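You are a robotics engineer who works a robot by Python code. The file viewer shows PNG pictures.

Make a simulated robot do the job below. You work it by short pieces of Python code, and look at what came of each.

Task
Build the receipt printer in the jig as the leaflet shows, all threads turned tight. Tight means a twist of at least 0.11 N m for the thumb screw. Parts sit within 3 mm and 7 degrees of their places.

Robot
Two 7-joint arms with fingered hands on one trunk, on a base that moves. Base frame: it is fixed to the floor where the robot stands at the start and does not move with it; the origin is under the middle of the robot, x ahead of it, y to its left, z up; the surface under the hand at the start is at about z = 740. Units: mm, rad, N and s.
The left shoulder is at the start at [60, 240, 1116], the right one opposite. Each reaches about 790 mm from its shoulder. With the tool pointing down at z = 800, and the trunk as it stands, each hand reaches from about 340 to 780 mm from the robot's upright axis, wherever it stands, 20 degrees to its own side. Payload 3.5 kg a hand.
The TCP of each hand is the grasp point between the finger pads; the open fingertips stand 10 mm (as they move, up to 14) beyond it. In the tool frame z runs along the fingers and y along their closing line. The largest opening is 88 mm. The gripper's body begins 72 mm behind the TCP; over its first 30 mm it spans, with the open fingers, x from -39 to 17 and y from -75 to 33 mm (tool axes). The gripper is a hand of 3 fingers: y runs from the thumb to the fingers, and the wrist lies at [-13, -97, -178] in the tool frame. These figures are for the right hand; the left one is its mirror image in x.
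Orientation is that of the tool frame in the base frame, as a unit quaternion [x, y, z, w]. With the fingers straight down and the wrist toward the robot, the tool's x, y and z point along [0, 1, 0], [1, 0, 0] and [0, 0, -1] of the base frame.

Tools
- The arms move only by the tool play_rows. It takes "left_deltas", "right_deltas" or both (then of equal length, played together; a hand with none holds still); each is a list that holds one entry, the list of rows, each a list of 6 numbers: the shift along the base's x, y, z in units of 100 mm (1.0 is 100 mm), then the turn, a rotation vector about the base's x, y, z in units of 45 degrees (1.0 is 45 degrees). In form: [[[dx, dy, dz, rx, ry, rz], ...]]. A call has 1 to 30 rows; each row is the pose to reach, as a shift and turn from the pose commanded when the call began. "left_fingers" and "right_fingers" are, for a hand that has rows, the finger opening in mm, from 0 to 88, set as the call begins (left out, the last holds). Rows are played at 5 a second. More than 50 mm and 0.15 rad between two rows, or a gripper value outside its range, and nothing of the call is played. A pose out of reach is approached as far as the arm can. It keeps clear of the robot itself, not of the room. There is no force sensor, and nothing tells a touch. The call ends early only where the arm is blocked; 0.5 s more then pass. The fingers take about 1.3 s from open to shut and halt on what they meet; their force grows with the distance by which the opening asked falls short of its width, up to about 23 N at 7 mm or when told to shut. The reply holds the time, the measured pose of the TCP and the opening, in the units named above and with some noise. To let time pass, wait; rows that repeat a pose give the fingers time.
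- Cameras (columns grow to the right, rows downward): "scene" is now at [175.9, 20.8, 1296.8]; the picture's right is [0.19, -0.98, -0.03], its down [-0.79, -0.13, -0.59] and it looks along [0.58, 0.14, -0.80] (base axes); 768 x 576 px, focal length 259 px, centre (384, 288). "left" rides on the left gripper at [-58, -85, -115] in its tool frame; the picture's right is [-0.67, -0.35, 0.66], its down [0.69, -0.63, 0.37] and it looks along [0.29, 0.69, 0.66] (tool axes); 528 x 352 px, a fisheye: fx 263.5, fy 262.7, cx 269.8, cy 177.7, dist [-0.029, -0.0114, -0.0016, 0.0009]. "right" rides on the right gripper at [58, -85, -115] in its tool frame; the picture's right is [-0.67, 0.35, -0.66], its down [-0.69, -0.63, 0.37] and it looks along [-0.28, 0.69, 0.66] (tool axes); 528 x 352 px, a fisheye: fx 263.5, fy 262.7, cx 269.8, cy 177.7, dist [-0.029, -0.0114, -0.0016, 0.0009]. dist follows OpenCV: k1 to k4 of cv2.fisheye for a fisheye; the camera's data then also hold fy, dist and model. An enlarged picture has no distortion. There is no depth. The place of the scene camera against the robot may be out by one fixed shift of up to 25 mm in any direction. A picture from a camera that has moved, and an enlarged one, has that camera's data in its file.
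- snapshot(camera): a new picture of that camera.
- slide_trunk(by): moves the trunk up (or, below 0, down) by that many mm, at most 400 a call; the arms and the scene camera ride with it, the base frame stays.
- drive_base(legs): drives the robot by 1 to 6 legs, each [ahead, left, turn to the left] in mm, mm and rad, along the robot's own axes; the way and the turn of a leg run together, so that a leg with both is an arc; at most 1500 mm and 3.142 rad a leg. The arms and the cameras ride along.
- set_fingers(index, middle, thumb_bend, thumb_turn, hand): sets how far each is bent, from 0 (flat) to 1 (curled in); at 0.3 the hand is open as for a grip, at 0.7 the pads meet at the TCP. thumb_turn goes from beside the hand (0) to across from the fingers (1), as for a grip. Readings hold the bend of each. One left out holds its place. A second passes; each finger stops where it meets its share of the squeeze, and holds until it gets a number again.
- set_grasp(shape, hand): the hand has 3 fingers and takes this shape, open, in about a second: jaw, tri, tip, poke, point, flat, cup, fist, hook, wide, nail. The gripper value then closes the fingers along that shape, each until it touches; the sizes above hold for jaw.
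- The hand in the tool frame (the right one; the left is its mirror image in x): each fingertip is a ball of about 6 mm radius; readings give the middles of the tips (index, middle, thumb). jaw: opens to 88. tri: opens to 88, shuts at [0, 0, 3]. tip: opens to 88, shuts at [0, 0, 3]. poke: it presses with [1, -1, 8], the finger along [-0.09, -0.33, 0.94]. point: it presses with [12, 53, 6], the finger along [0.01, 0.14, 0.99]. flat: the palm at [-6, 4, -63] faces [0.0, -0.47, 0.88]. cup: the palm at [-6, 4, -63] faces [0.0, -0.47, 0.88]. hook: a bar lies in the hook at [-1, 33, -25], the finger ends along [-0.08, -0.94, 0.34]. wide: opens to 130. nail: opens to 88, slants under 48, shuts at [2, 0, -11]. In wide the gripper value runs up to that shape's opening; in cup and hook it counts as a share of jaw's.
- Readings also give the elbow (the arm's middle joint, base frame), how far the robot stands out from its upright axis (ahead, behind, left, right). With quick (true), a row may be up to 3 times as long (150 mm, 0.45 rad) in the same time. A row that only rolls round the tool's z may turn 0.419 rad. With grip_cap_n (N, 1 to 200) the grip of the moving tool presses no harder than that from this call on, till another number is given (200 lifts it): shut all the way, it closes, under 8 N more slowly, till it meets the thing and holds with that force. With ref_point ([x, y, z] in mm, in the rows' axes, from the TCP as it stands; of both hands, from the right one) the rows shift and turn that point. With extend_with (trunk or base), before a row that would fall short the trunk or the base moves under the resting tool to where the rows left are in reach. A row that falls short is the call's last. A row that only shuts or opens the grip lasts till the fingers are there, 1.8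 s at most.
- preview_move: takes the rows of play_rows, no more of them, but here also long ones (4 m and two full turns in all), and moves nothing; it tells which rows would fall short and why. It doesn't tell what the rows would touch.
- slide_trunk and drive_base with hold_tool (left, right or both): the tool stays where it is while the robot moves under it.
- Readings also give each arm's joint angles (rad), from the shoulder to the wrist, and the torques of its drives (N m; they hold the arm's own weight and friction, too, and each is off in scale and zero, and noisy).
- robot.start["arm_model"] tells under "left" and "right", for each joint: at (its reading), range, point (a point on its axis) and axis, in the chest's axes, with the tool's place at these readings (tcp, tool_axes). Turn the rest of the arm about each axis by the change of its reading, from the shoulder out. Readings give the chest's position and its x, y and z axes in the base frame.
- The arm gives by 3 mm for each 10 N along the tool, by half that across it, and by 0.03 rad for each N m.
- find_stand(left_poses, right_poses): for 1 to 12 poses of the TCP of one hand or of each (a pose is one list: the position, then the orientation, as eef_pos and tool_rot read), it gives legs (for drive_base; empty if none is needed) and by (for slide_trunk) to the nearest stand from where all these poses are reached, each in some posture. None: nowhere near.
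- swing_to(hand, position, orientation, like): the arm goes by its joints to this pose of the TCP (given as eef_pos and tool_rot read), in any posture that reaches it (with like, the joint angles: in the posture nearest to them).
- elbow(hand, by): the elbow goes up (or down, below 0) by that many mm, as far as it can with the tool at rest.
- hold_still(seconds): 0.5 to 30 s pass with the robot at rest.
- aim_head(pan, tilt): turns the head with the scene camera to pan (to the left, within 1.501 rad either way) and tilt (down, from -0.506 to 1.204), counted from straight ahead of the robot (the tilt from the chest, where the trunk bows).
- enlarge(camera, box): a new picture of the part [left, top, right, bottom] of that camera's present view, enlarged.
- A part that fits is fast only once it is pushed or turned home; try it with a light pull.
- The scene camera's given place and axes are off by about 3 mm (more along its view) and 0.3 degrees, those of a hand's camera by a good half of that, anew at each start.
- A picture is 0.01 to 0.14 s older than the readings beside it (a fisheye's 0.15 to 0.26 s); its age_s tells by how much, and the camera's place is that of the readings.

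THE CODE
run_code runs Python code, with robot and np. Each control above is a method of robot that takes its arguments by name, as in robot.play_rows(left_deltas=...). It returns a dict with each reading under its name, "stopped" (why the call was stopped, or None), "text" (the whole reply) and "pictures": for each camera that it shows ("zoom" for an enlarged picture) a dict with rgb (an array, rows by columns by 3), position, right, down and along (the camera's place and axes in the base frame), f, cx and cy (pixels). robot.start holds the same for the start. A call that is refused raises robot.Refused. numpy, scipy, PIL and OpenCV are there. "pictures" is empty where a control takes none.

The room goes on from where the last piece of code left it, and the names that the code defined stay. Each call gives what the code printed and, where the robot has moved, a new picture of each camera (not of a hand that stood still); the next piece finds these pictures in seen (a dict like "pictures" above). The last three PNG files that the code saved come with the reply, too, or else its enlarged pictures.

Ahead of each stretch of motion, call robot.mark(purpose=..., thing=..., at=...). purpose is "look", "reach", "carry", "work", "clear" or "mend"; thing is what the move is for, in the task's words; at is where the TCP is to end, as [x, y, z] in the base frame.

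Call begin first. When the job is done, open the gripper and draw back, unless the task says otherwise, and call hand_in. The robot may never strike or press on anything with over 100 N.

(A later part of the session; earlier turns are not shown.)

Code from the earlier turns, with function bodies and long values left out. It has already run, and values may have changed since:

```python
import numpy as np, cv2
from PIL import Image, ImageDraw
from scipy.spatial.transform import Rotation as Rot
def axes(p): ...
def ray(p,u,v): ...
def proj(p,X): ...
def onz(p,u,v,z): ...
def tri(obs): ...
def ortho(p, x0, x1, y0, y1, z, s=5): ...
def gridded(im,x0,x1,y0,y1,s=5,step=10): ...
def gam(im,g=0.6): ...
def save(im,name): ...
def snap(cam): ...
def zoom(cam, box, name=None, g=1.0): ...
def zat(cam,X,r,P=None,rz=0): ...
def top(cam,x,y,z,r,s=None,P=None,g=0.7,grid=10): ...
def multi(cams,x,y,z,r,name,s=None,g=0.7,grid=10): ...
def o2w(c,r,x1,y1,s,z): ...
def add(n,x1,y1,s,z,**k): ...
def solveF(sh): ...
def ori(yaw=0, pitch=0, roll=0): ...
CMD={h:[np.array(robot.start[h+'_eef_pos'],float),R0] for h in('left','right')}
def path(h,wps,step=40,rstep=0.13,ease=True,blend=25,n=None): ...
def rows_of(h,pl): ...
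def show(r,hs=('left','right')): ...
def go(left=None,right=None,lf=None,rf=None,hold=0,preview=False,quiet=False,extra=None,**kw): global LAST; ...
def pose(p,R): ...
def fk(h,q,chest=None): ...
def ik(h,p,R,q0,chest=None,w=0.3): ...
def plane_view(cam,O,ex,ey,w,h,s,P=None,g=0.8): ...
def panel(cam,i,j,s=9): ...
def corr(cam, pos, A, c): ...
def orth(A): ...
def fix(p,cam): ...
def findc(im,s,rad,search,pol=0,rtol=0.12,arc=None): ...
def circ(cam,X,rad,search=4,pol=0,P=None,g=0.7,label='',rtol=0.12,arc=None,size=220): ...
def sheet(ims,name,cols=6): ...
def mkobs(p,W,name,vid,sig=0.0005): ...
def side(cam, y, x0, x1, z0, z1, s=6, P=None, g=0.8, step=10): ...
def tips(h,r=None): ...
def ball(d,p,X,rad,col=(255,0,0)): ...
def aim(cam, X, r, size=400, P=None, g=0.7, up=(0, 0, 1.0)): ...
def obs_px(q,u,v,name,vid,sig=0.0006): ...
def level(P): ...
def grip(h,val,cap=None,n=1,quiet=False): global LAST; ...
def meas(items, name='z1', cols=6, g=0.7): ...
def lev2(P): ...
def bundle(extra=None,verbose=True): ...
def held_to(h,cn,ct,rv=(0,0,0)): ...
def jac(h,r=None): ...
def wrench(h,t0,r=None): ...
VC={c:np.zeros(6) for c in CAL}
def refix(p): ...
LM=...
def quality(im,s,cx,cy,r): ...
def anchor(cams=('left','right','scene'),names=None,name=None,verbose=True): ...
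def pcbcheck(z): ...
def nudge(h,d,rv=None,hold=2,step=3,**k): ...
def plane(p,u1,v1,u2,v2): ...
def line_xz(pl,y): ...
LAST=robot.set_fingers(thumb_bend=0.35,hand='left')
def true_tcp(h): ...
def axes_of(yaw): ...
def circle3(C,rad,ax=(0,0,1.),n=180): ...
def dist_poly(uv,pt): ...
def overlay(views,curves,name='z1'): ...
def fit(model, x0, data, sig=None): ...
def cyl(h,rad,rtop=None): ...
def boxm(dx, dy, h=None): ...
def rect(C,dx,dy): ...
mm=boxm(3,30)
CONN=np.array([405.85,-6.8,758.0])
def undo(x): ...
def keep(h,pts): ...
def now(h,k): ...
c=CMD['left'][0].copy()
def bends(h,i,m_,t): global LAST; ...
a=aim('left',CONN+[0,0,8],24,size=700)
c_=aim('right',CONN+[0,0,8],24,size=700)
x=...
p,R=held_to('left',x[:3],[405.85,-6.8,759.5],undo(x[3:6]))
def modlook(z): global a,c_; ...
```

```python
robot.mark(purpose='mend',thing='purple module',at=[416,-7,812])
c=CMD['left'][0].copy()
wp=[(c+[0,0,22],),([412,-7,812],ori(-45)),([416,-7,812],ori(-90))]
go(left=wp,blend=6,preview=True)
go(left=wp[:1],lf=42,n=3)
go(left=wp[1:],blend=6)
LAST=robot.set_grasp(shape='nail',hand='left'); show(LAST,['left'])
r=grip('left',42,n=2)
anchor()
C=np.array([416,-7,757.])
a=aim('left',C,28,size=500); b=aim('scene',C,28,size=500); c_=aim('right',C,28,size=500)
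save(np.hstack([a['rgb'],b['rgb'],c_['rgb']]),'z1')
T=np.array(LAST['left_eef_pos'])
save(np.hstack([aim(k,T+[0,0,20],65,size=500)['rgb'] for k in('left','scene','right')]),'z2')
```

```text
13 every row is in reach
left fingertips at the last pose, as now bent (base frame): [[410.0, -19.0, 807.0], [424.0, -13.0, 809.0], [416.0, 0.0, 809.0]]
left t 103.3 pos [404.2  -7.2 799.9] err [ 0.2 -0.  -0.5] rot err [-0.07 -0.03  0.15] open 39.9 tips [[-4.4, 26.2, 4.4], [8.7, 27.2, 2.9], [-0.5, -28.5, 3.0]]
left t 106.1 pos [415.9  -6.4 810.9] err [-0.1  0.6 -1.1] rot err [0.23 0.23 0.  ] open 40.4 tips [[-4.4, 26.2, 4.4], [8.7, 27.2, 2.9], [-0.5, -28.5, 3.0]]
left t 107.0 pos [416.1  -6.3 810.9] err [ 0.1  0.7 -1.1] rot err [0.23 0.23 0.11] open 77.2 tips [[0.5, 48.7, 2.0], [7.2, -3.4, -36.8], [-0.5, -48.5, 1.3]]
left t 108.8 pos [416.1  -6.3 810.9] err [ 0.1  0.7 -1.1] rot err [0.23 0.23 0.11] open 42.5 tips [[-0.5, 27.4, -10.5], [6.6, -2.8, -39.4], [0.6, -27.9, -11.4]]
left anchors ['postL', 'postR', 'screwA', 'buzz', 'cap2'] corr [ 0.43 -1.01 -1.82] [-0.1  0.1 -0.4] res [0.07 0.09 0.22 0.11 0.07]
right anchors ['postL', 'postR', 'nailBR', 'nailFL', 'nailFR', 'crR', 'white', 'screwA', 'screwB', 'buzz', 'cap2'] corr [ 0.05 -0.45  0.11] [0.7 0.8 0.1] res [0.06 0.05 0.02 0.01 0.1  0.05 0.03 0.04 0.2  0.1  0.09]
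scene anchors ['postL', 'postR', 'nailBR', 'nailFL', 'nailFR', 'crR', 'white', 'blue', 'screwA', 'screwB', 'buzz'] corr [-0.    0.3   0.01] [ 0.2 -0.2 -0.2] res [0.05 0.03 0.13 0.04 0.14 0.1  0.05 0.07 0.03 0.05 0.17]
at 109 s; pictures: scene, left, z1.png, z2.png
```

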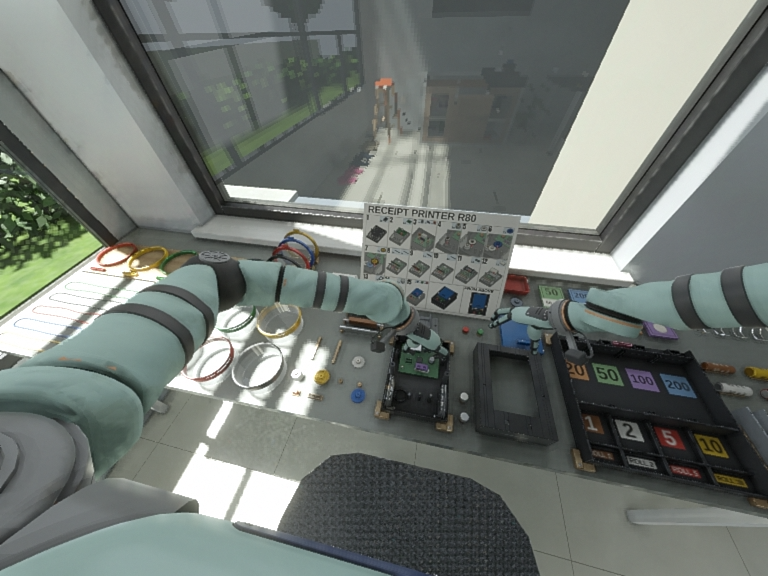

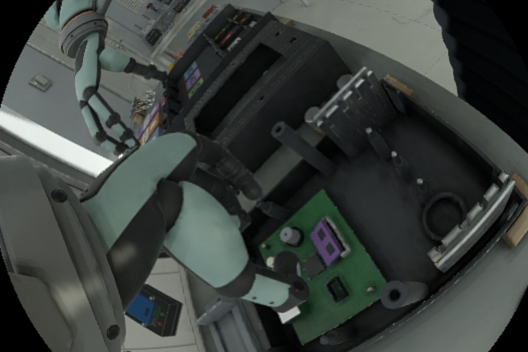

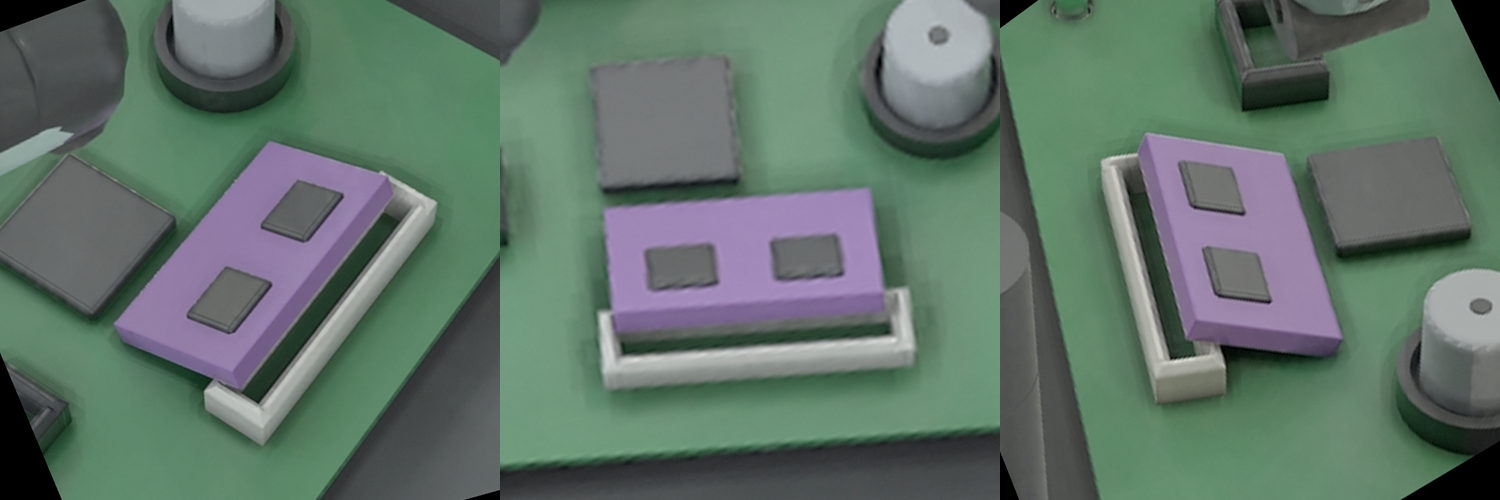

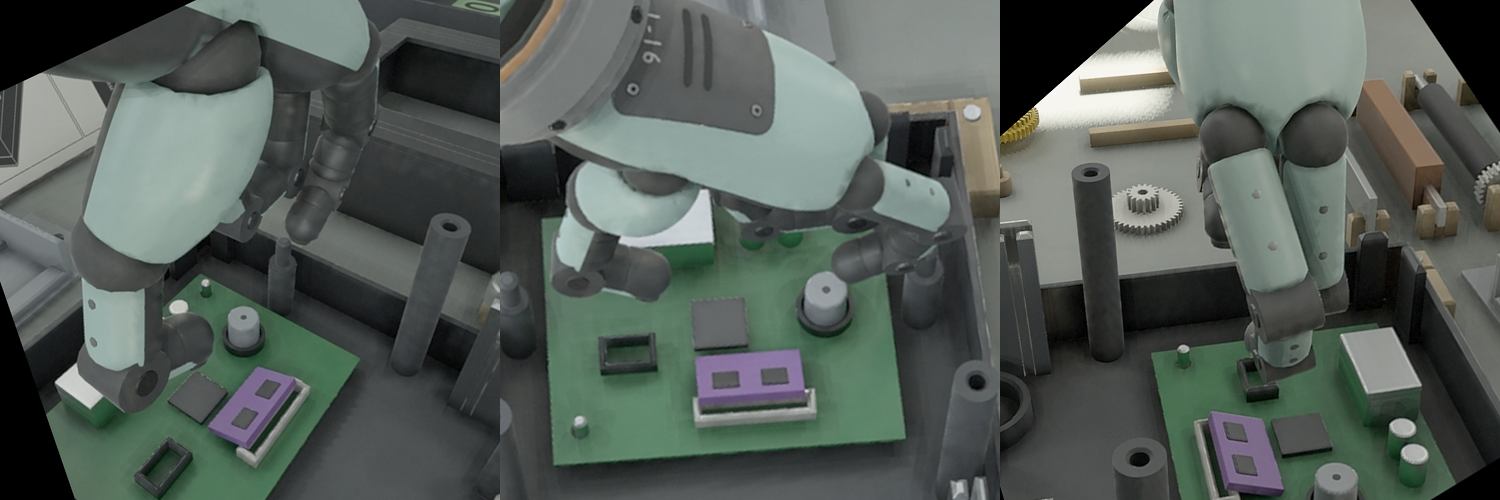

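```python
x=fit(mm,[422,-7,754.5,0,-72,0,17.3],[(a,'frb',[(269,141)]),(a,'flb',[(115,323)]),(a,'flt',[(236,373)]),(a,'frt',[(391,178)]),(a,'nlt',[(241,389)]),(b,'flb',[(105,209)]),(b,'frb',[(370,188)]),(b,'flt',[(113,315)]),(b,'frt',[(385,292)]),(c_,'flt',[(146,133)]),(c_,'flb',[(284,154)]),(c_,'frt',[(192,322)]),(c_,'frb',[(343,340)])])
M=mm(x); print({k:M[k].round(1).tolist() for k in('flt','frt','flb','frb','nlt','nrt','nlb','nrb')})
def lean(deg,yaw=-90): return Rot.from_euler('y',deg,degrees=True)*ori(yaw)
print(lean(-40).apply([0,0,1]))
for d in(-50,-40,-30): go(left=[([400,-7,790],lean(d)),([414,-7,762],)],preview=True)
go(left=[([414,-7,790],lean(-40)),([414,-7,785],lean(0)),([406,-7,775],lean(35)),([406,-7,762],)],preview=True)
```

```text
fit [422.71  -6.27 754.19   0.05 -68.46  -0.25  17.6 ] res px [ 0. -0. -2.  0. -2. -1. -1. -1.  1.  1. -0. -2.  0. -0.  2. -1. -0.  2. -3.  1. -1.  1.  1. -0. -2. -0.]
{'flt': [406.9, 8.8, 762.1], 'frt': [406.8, -21.2, 762.0], 'flb': [423.3, 8.7, 755.6], 'frb': [423.2, -21.3, 755.5], 'nlt': [405.8, 8.8, 759.3], 'nrt': [405.7, -21.2, 759.2], 'nlb': [422.2, 8.7, 752.8], 'nrb': [422.1, -21.3, 752.7]}
[ 0.64278761  0.         -0.76604444]
9 every row is in reach
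left fingertips at the last pose, as now bent (base frame): [[404.0, -34.0, 768.0], [388.0, -4.0, 792.0], [405.0, 21.0, 769.0]]
8 every row is in reach
left fingertips at the last pose, as now bent (base frame): [[406.0, -34.0, 769.0], [394.0, -4.0, 796.0], [406.0, 21.0, 770.0]]
7 every row is in reach
left fingertips at the last pose, as now bent (base frame): [[407.0, -34.0, 771.0], [400.0, -4.0, 799.0], [408.0, 21.0, 771.0]]
17 every row is in reach
left fingertips at the last pose, as now bent (base frame): [[411.0, -34.0, 771.0], [434.0, -4.0, 790.0], [412.0, 21.0, 771.0]]
at 109 s; pictures: scene
```

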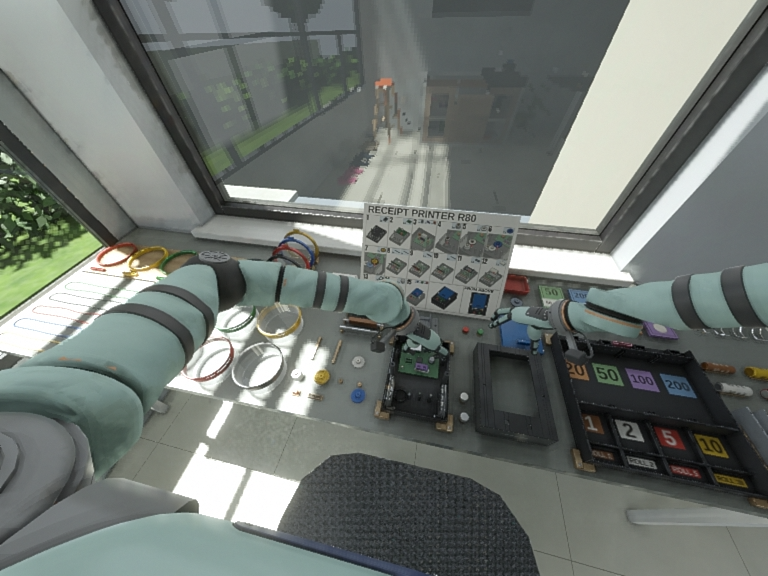

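```python
LAST=robot.set_grasp(shape='tip',hand='left'); show(LAST,['left'])
RP=lean(-33); BALL=np.array([413.0,-6.25,761.2]); TP=BALL-RP.apply([0,0,2.8])
robot.mark(purpose='mend',thing='purple module',at=[float(v) for v in TP])
go(left=[(TP+[4,0,30],RP),(TP+[3,0,14],)],lf=38,step=12,blend=4,hold=2)
anchor()
T=np.array(LAST['left_eef_pos'])
save(np.hstack([aim(k,T+[-10,0,10],70,size=600)['rgb'] for k in('scene','right')]),'z2')
vs=[aim(k,BALL+[0,0,6],34,size=500) for k in('left','scene','right')]
off=true_tcp('left')-np.array(LAST['left_eef_pos']); print(off.round(2),(tips('left')+off).round(1))
ims=[]
for q in vs:
    I=Image.fromarray(q['rgb']); d=ImageDraw.Draw(I)
    for i in(0,2): ball(d,q,tips('left')[i]+off,5.5)
    ims.append(np.array(I))
save(np.hstack(ims),'z1')
```

```text
left t 109.7 pos [416.1  -6.3 810.9] err [ 0.1  0.7 -1.1] rot err [0.23 0.23 0.11] open 85.0 tips [[-0.4, 48.6, 1.6], [6.6, -2.8, -39.4], [-0.9, -48.7, 2.0]]
left t 111.9 pos [413.2  -6.  776.9] err [-1.3  0.2 -0.6] rot err [0.19 0.23 0.18] open 37.1 tips [[0.1, 25.5, 2.8], [6.6, -2.8, -39.4], [-0.1, -26.3, 3.1]]
left anchors ['postR', 'buzz'] corr [-0.1  -1.49 -0.57] [ 0.8  0.1 -0.6] res [0.11 0.11]
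right anchors ['postR', 'nailBR', 'nailFL', 'crR', 'screwA', 'screwB', 'buzz', 'cap2'] corr [ 0.15 -0.37  0.37] [0.6 0.6 0.1] res [0.06 0.02 0.03 0.05 0.04 0.02 0.09 0.08]
scene anchors ['postR', 'nailBR', 'nailFL', 'nailFR', 'crR', 'blue', 'screwA', 'screwB', 'cap2'] corr [-0.08  0.27 -0.06] [ 0.3 -0.2 -0.3] res [0.05 0.12 0.08 0.15 0.09 0.09 0.04 0.05 0.18]
[-1.56 -0.66  0.18] [[413.3 -32.1 774.7]
 [395.9  -4.  813.8]
 [413.2  19.7 774.5]]
at 112 s; pictures: scene, left, z2.png, z1.png
```

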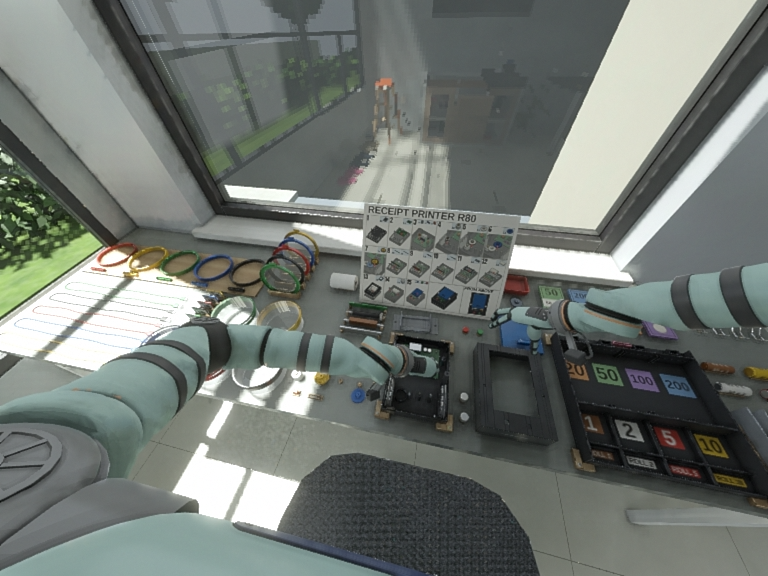

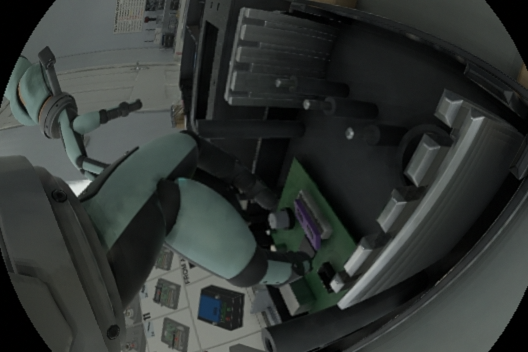

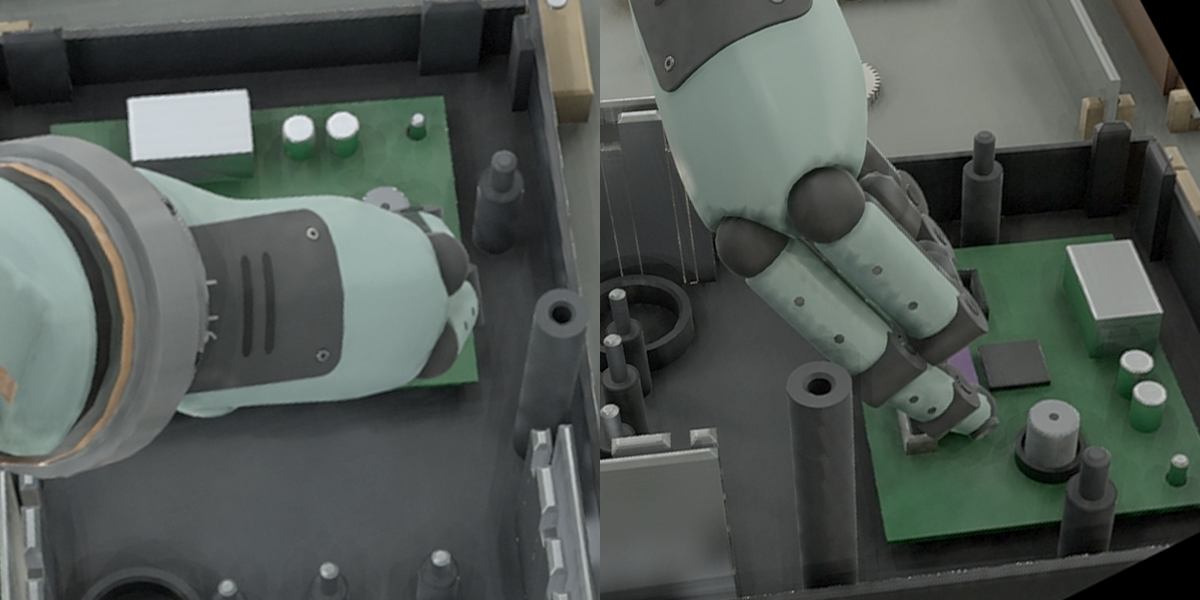

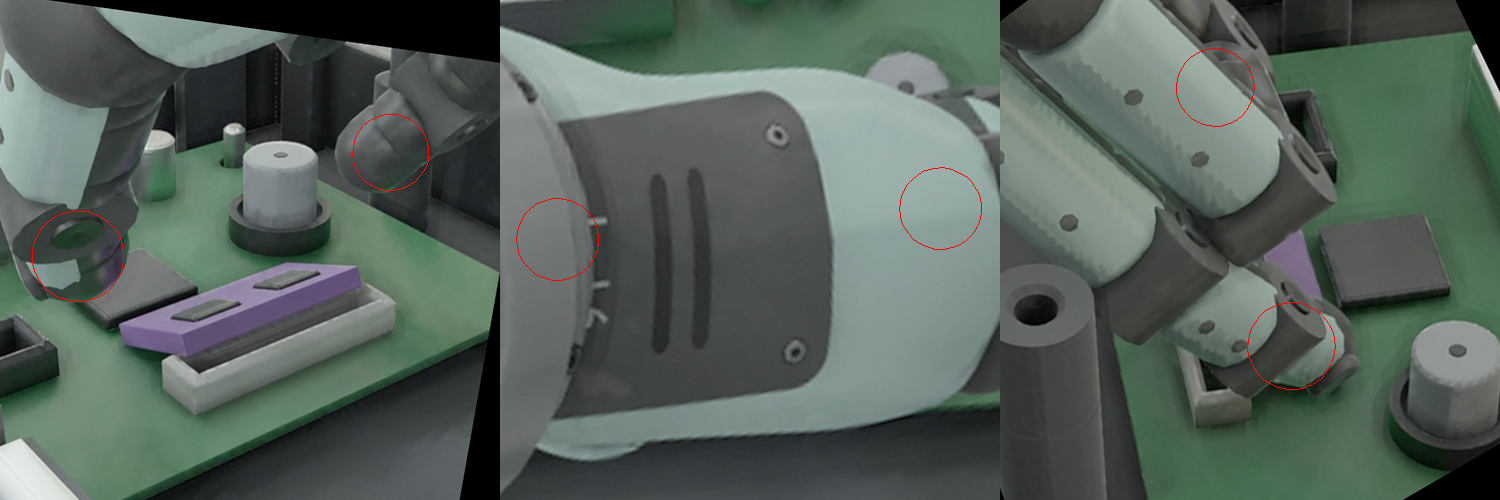

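```python
c=CMD['left'][0].copy(); t0=LAST['left_joint torques']
go(left=[(c+[-2.2,0,-6],),(c+[-2.2,0,-13.3],)],step=4,blend=2,hold=1); print(wrench('left',t0))
anchor(('left','right'),verbose=False); q0=aim('left',BALL+[0,0,0],30,size=600)
r=grip('left',0,cap=5,n=1)
LAST=robot.hold_still(seconds=0.5); show(LAST,['left'])
anchor(('left','right'),verbose=False)
save(np.hstack([q0['rgb']]+[aim(k,BALL,30,size=600)['rgb'] for k in('left','right')]),'z1')
```

```text
left t 113.2 pos [411.9  -4.5 765. ] err [-0.4  1.8  0.8] rot err [0.19 0.23 0.18] open 37.1 tips [[0.1, 25.5, 2.8], [6.6, -2.8, -39.4], [-0.1, -26.3, 3.1]]
(array([ 1.42, -0.34, -1.76, -0.24, -0.07,  0.03]), array([ 1.5, -1.2, -1.7]))
left t 113.9 pos [412.   -4.5 765.2] err [-0.3  1.8  1. ] rot err [0.19 0.23 0.18] open 24.3 tips [[-0.9, 18.9, 4.0], [6.6, -2.8, -39.4], [-0.6, -19.8, 3.3]]
left t 114.4 pos [412.1  -4.4 765.3] err [-0.2  1.8  1.1] rot err [0.19 0.23 0.18] open 26.6 tips [[0.2, 18.3, 3.4], [7.3, -3.2, -41.7], [0.3, -19.6, 2.2]]
at 114 s; pictures: scene, left, z1.png
```

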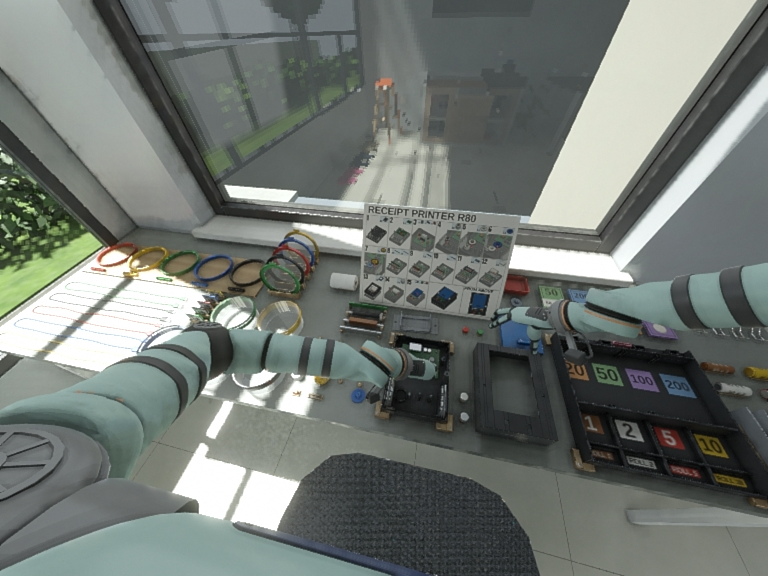

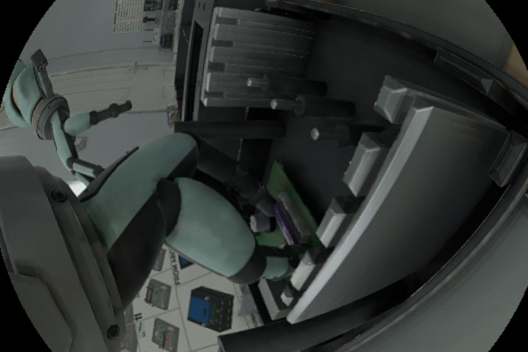

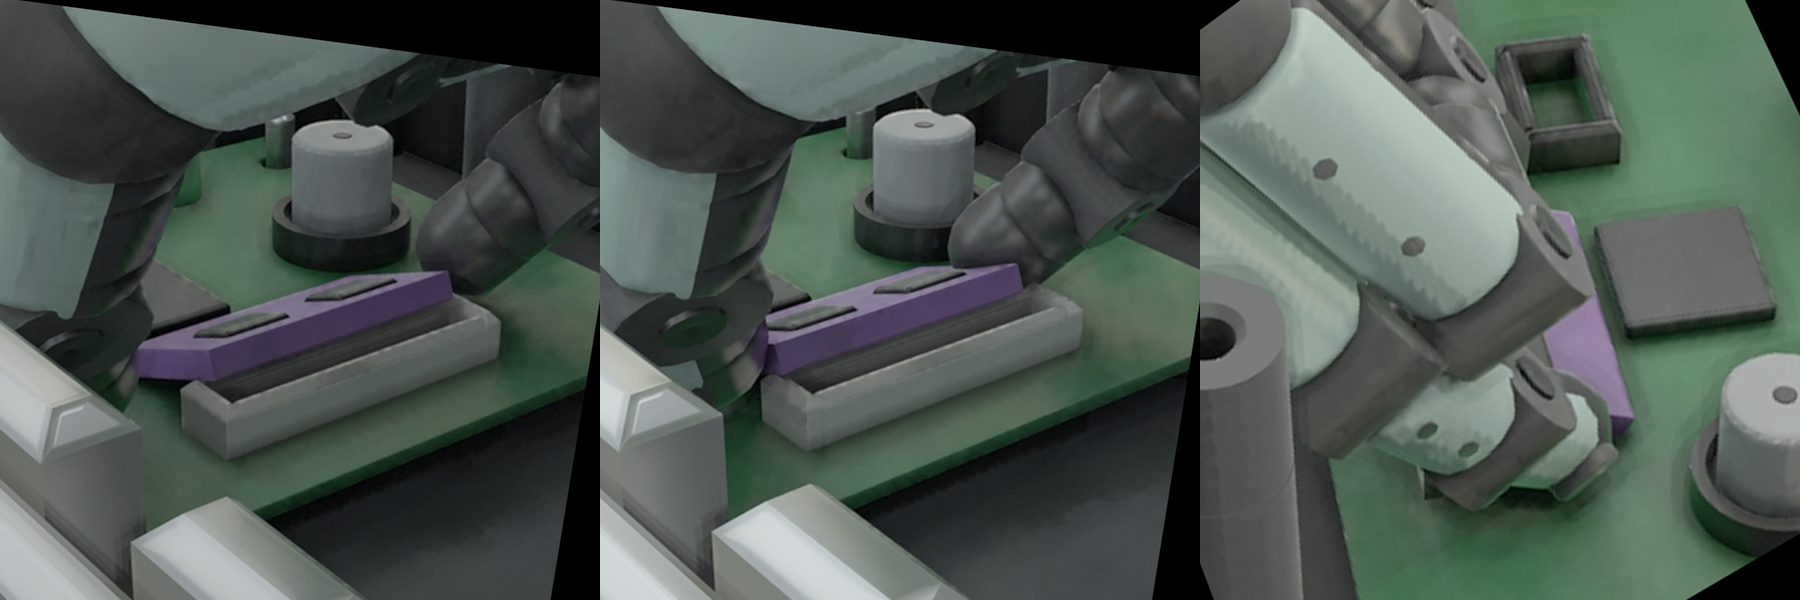

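```python
c=CMD['left'][0].copy()
go(left=[(c+[0,0,12],)],step=5,hold=2)
anchor(('left','right','scene'),verbose=True)
save(np.hstack([aim(k,BALL+[0,0,8],30,size=600)['rgb'] for k in('left','right')]),'z1')
```

```text
left t 116.1 pos [411.9  -6.2 776.1] err [-0.4  0.  -0.1] rot err [0.19 0.23 0.18] open 0.0 tips [[-2.0, 4.1, 4.9], [7.4, -2.1, -39.3], [0.2, -5.9, 3.8]]
left no anchors
right anchors ['postR', 'nailBR', 'nailFL', 'crR', 'screwA', 'screwB', 'buzz', 'cap2'] corr [ 0.25 -0.53  0.19] [0.5 0.4 0.1] res [0.15 0.14 0.06 0.13 0.03 0.22 0.43 0.43]
scene anchors ['postR', 'nailBR', 'nailFL', 'nailFR', 'crR', 'blue', 'screwA', 'screwB', 'buzz'] corr [-0.06  0.21 -0.14] [ 0.2 -0.2 -0.4] res [0.06 0.09 0.06 0.16 0.12 0.08 0.04 0.06 0.45]
at 116 s; pictures: scene, left, z1.png
```

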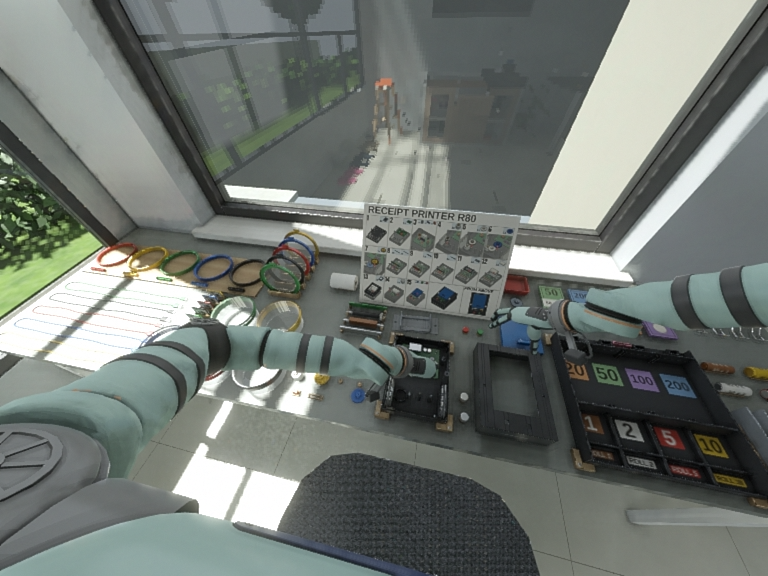

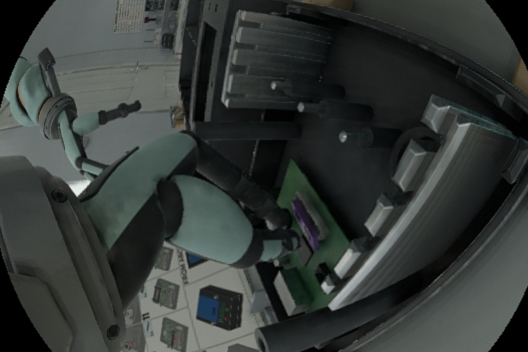

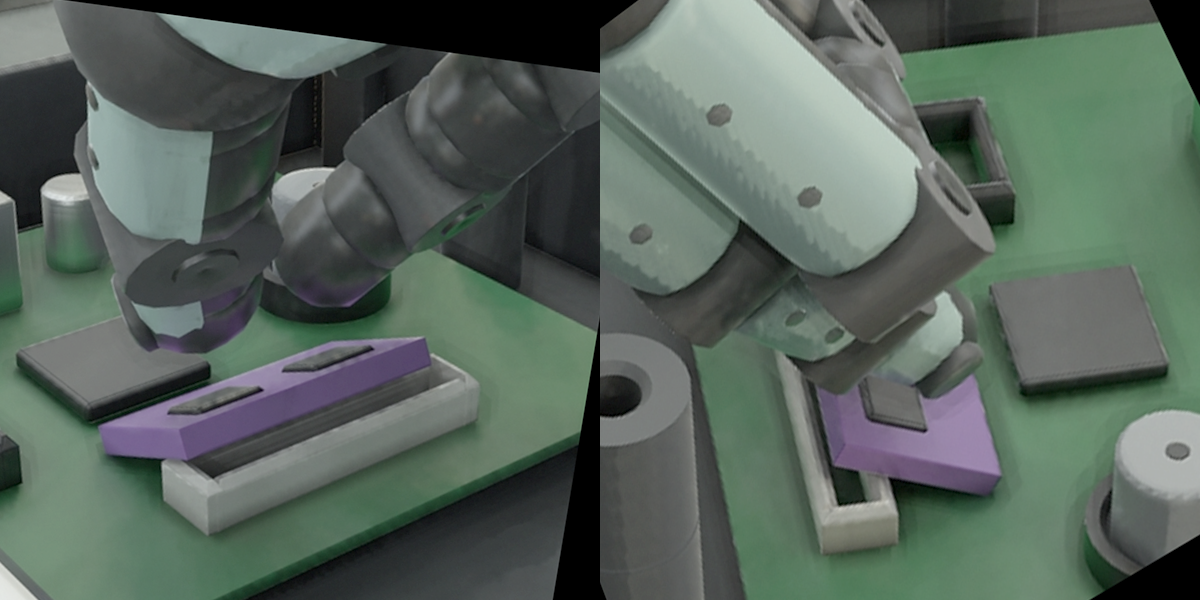

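```python
c_=aim('right',BALL+[0,0,8],30,size=600)
x=fit(mm,x,[(c_,'frt',[(241,442)]),(c_,'frb',[(400,474)]),(c_,'nrb',[(393,495)]),(c_,'nrt',[(233,466)])],sig=np.array([3,3,.1,.3,2,3,.05]))
c=CMD['left'][0].copy()
go(left=[(c+[0,0.5,-1],)],lf=38,n=3,hold=2)
t0=LAST['left_joint torques']
go(left=[(c+[-0.3,0.8,-10],),(c+[-0.3,0.8,-15.5],)],step=3,blend=2,hold=2); print(wrench('left',t0))
anchor(('right',),verbose=False); VC['left']=np.zeros(6)
save(np.hstack([aim(k,BALL+[0,0,0],30,size=600)['rgb'] for k in('left','right')]),'z1')
```

```text
fit [421.14  -3.73 754.19  -0.02 -66.87  -2.9   17.6 ] res px [ 2.  4.  3. -0. -3. -2. -2. -0. -1.  2.  0. -0.  2. -2.  0.]
left t 118.3 pos [411.2  -5.5 774.8] err [-1.1  0.2 -0.4] rot err [0.19 0.23 0.18] open 34.4 tips [[-0.2, 24.6, 4.0], [7.4, -2.1, -39.3], [-0.4, -25.6, 3.3]]
left t 120.2 pos [410.   -4.8 763.9] err [-2.   0.6  3.2] rot err [-0.03 -0.1   0.11] open 36.5 tips [[0.2, 23.6, 2.8], [7.4, -2.1, -39.3], [1.5, -25.8, 2.3]]
(array([-1.13,  1.77,  5.07, -0.24, -0.09, -0.16]), array([-0.9,  0.7,  5.2]))
at 120 s; pictures: scene, left, z1.png
```

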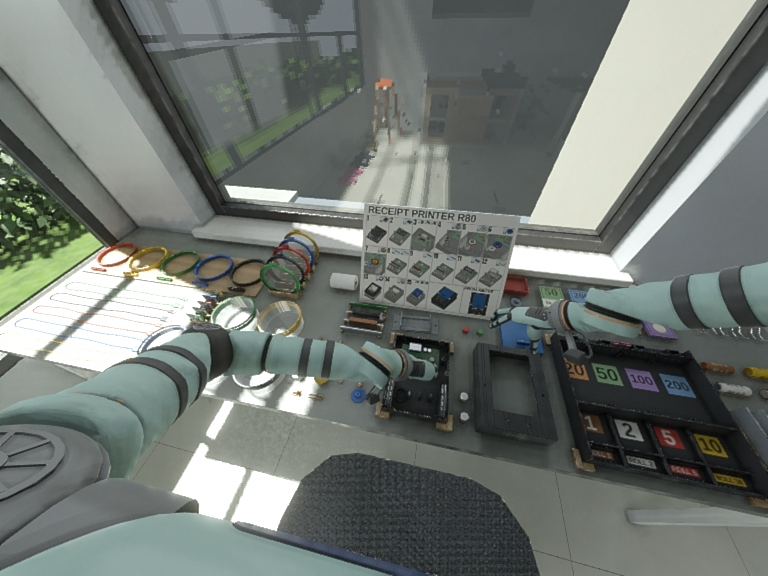

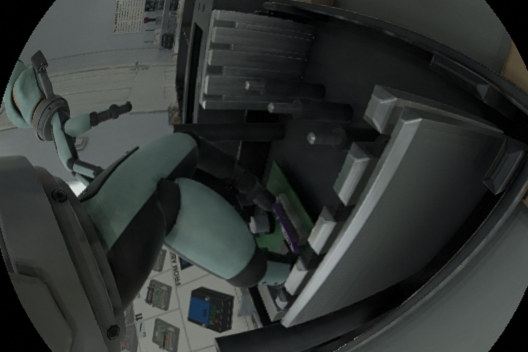

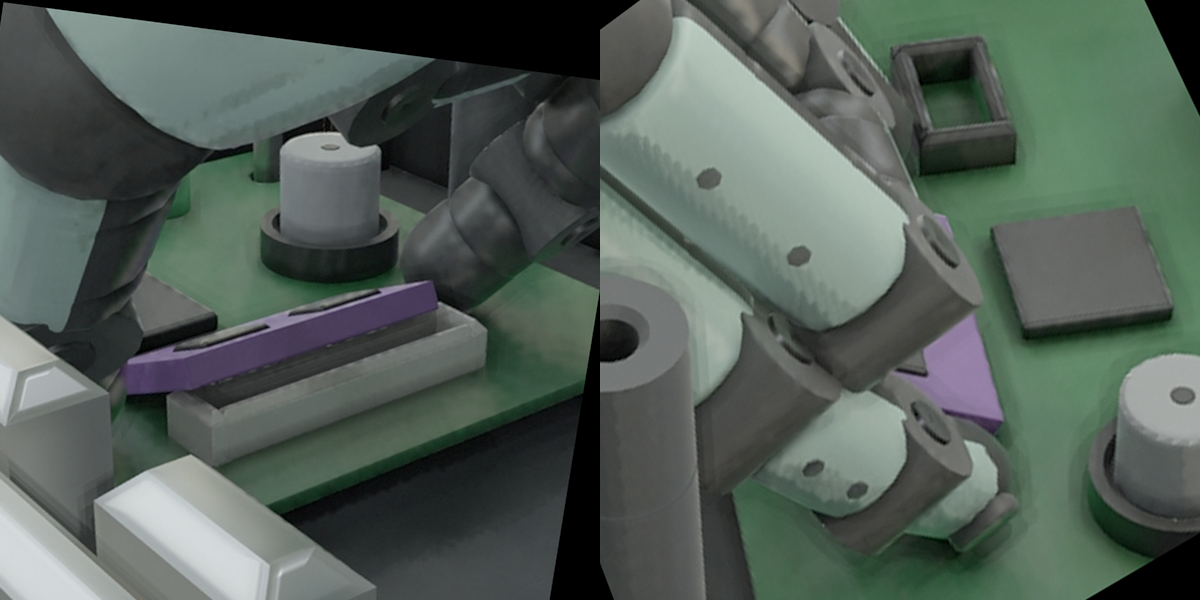

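```python
c=CMD['left'][0].copy()
go(left=[(c+[1.2,0,0.8],)],n=1,hold=1,quiet=True)
r=grip('left',0,cap=7,n=4); print(wrench('left',t0))
q0=aim('left',BALL,30,size=600)
go(left=[(c+[1.2,0,9],)],step=3,hold=2)
anchor(('right',),verbose=False)
save(np.hstack([q0['rgb']]+[aim(k,BALL+[0,0,4],30,size=600)['rgb'] for k in('left','right')]),'z1')
```

```text
left t 122.0 pos [412.1  -5.3 763.5] err [-1.1  0.1  2. ] rot err [ 0.08 -0.1   0.14] open 25.0 tips [[-0.1, 16.9, 3.7], [7.4, -2.1, -39.3], [0.6, -25.5, 3.7]]
(array([-1.04, -0.53,  4.25, -0.11, -0.03, -0.03]), array([-1. , -1. ,  4.3]))
left t 123.9 pos [412.4  -5.4 769.9] err [-0.8  0.   0.2] rot err [0.08 0.12 0.14] open 2.3 tips [[-0.5, 3.9, 3.1], [6.1, -2.9, -39.0], [-0.1, -10.4, 2.0]]
at 124 s; pictures: scene, left, z1.png
```

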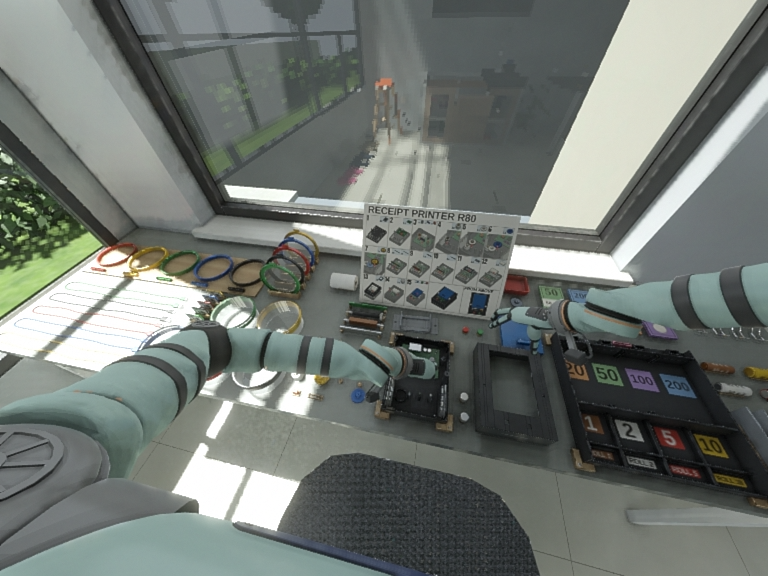

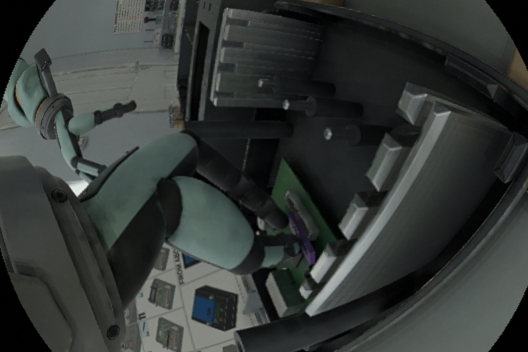

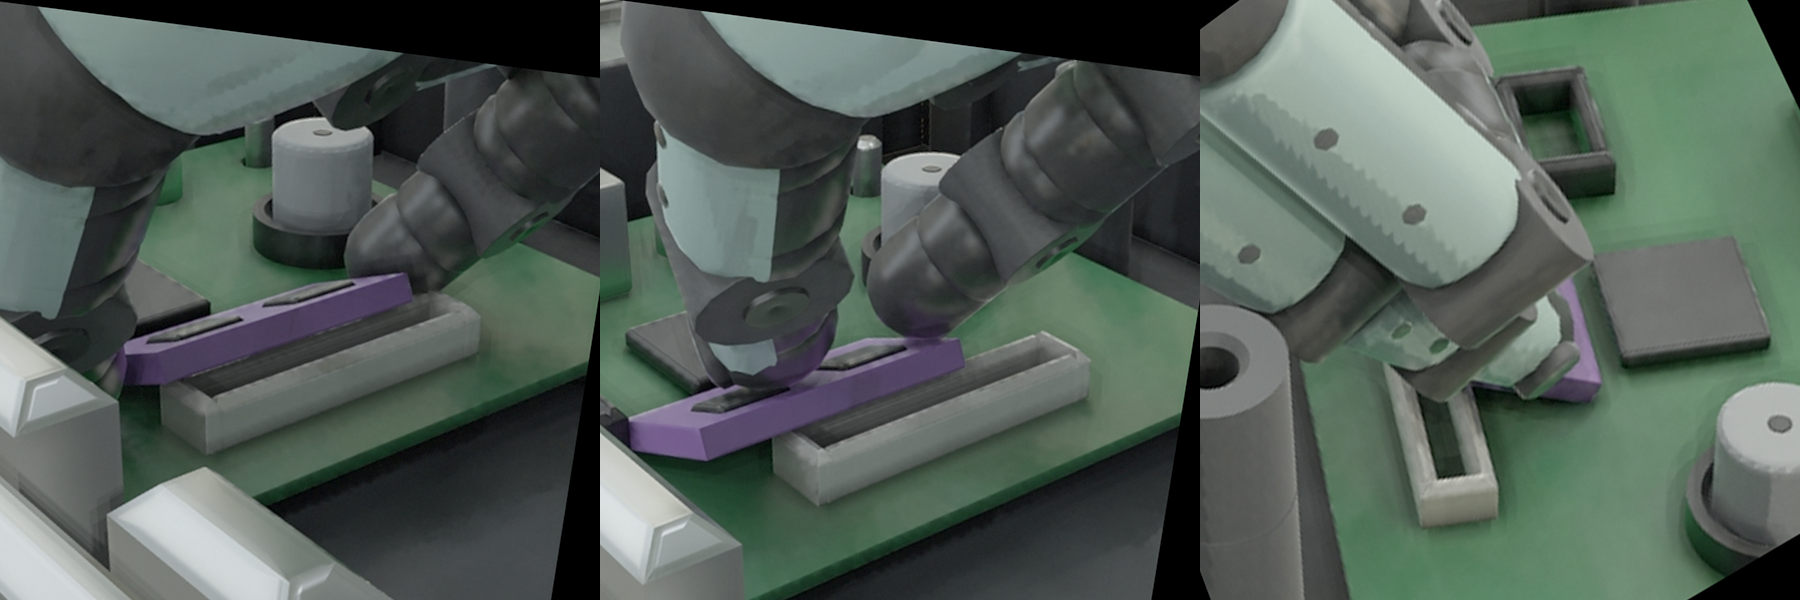

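```python
robot.mark(purpose='mend',thing='purple module',at=[415,3,790])
go(left=[(CMD['left'][0]+[0,0,12],),([415,3,795],ori(-90))],lf=40,step=14,blend=4)
LAST=robot.set_grasp(shape='nail',hand='left')
r=grip('left',41,n=3)
anchor()
C=np.array([414,3,757.])
a=aim('left',C,28,size=500); b=aim('scene',C,28,size=500); c_=aim('right',C,28,size=500)
save(np.hstack([a['rgb'],b['rgb'],c_['rgb']]),'z1')
go(left=[([380,64,850],ori(-90)),([375,64,835],lean(-60)),([375,64,821],)],preview=True)
```

```text
left t 125.9 pos [415.7   4.7 795.1] err [0.7 1.7 0.1] rot err [-0.11  0.23 -0.  ] open 37.5 tips [[-0.2, 26.1, 4.3], [6.1, -2.9, -39.0], [-0.2, -25.8, 3.1]]
left t 128.4 pos [415.8   4.8 794.8] err [ 0.8  1.8 -0.2] rot err [-0.11  0.11 -0.  ] open 41.3 tips [[-1.3, 25.2, -10.6], [8.0, -2.9, -38.8], [0.0, -27.2, -11.3]]
left anchors ['postL', 'postR', 'buzz', 'cap2'] corr [ 0.93 -1.85 -1.84] [-1.1 -0.5  0.8] res [0.15 0.25 0.19 0.1 ]
right anchors ['postL', 'postR', 'nailBR', 'nailFL', 'nailFR', 'crR', 'white', 'screwA', 'screwB', 'buzz', 'cap2'] corr [ 0.2  -0.35  0.08] [0.7 0.5 0.1] res [0.08 0.11 0.14 0.01 0.04 0.12 0.03 0.   0.27 0.45 0.43]
scene anchors ['postL', 'postR', 'nailBR', 'nailFL', 'nailFR', 'crR', 'white', 'blue', 'screwA', 'screwB'] corr [-0.03  0.28 -0.03] [ 0.2 -0.1 -0.2] res [0.04 0.05 0.13 0.02 0.13 0.14 0.03 0.07 0.02 0.05]
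12 every row is in reach
left fingertips at the last pose, as now bent (base frame): [[364.0, 38.0, 825.0], [345.0, 67.0, 847.0], [365.0, 91.0, 826.0]]
at 128 s; pictures: scene, left, z1.png
```

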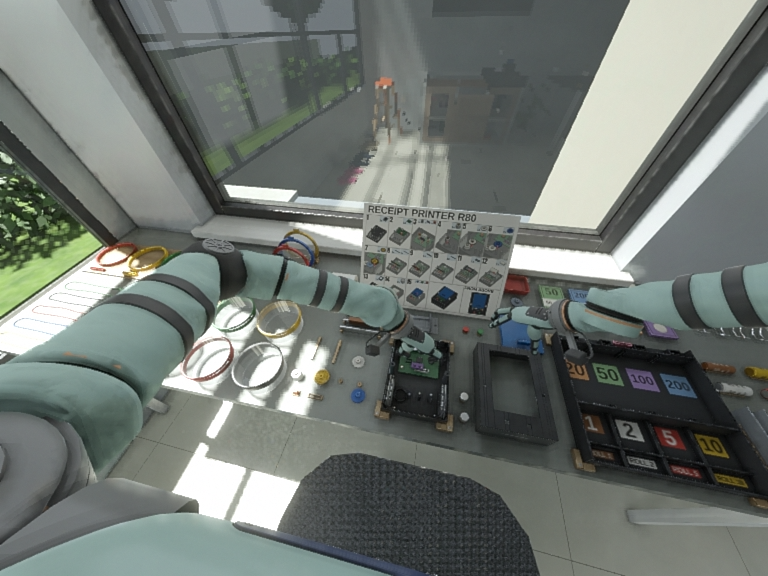

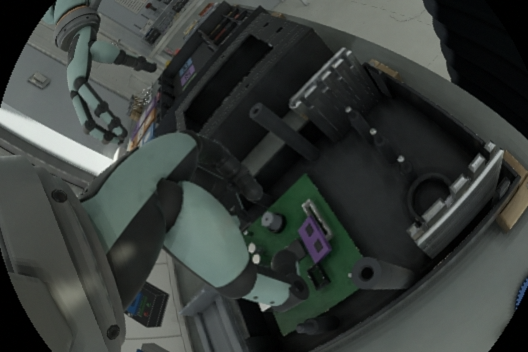

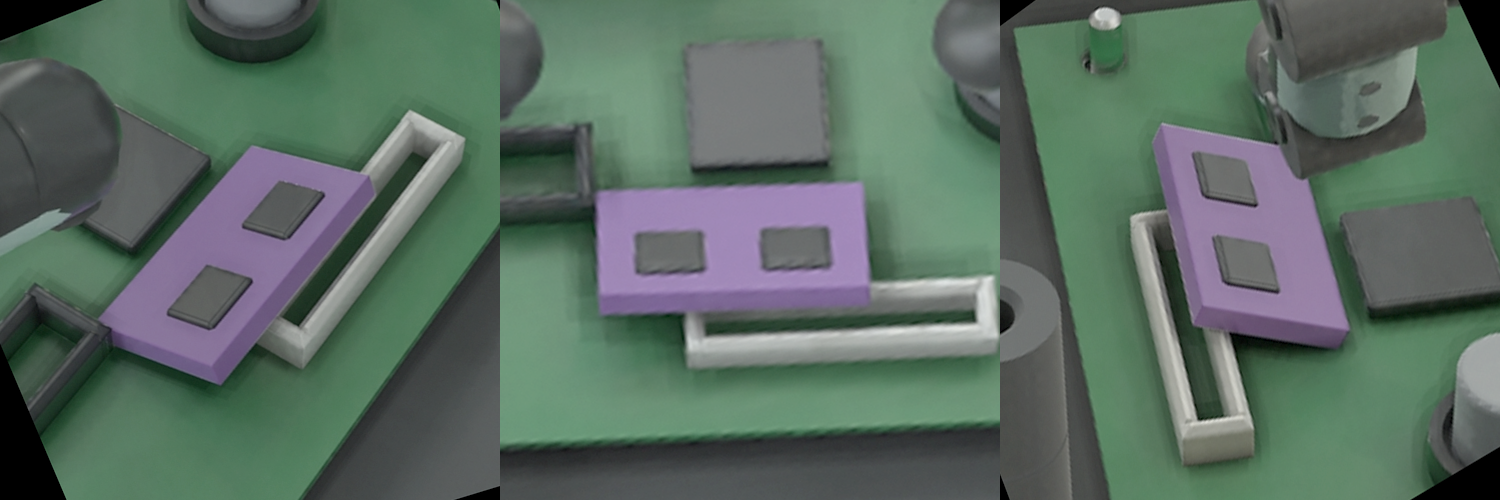

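```python
for k in('buzz','cap2'): LM.pop(k,None)
x=fit(mm,[422,5,754.2,0,-68,0,17.6],[(a,'frb',[(252,146)]),(a,'flt',[(213,370)]),(a,'frt',[(372,177)]),(a,'nlt',[(220,384)]),(b,'flb',[(97,192)]),(b,'frb',[(363,183)]),(b,'flt',[(100,294)]),(b,'frt',[(368,286)]),(c_,'flt',[(162,124)]),(c_,'frt',[(203,309)]),(c_,'frb',[(349,329)])])
off=true_tcp('left')-CMD['left'][0]; print('offset',off.round(2))
TN=np.array([414.9,x[1]-0.6,748.3])
robot.mark(purpose='mend',thing='purple module',at=[float(v) for v in TN])
go(left=[(TN-off*[1,1,0]+[0,0,20],ori(-87)),(TN-off*[1,1,0]+[0,0,7],)],step=10,blend=3,hold=2)
t0=LAST['left_joint torques']
anchor(verbose=False); print(true_tcp('left').round(1))
save(np.hstack([aim(k,[414,5,760],36,size=600)['rgb'] for k in('left','scene','right')]),'z1')
```

```text
fit [422.14   4.8  754.3   -0.63 -68.74  -0.96  17.1 ] res px [ 1.  0. -0. -3. -2.  0.  1.  2. -0. -2. -1. -1. -1.  1.  1.  0. -0.  1.  0. -1. -1.  1.]
offset [-1.43  2.33  1.11]
left t 130.1 pos [416.9   2.6 756. ] err [0.6 0.7 0.7] rot err [ 0.34  0.12 -0.02] open 41.3 tips [[-1.3, 25.2, -10.6], [8.0, -2.9, -38.8], [0.0, -27.2, -11.3]]
[414.2   3.6 757.1]
at 130 s; pictures: scene, left, z1.png
```

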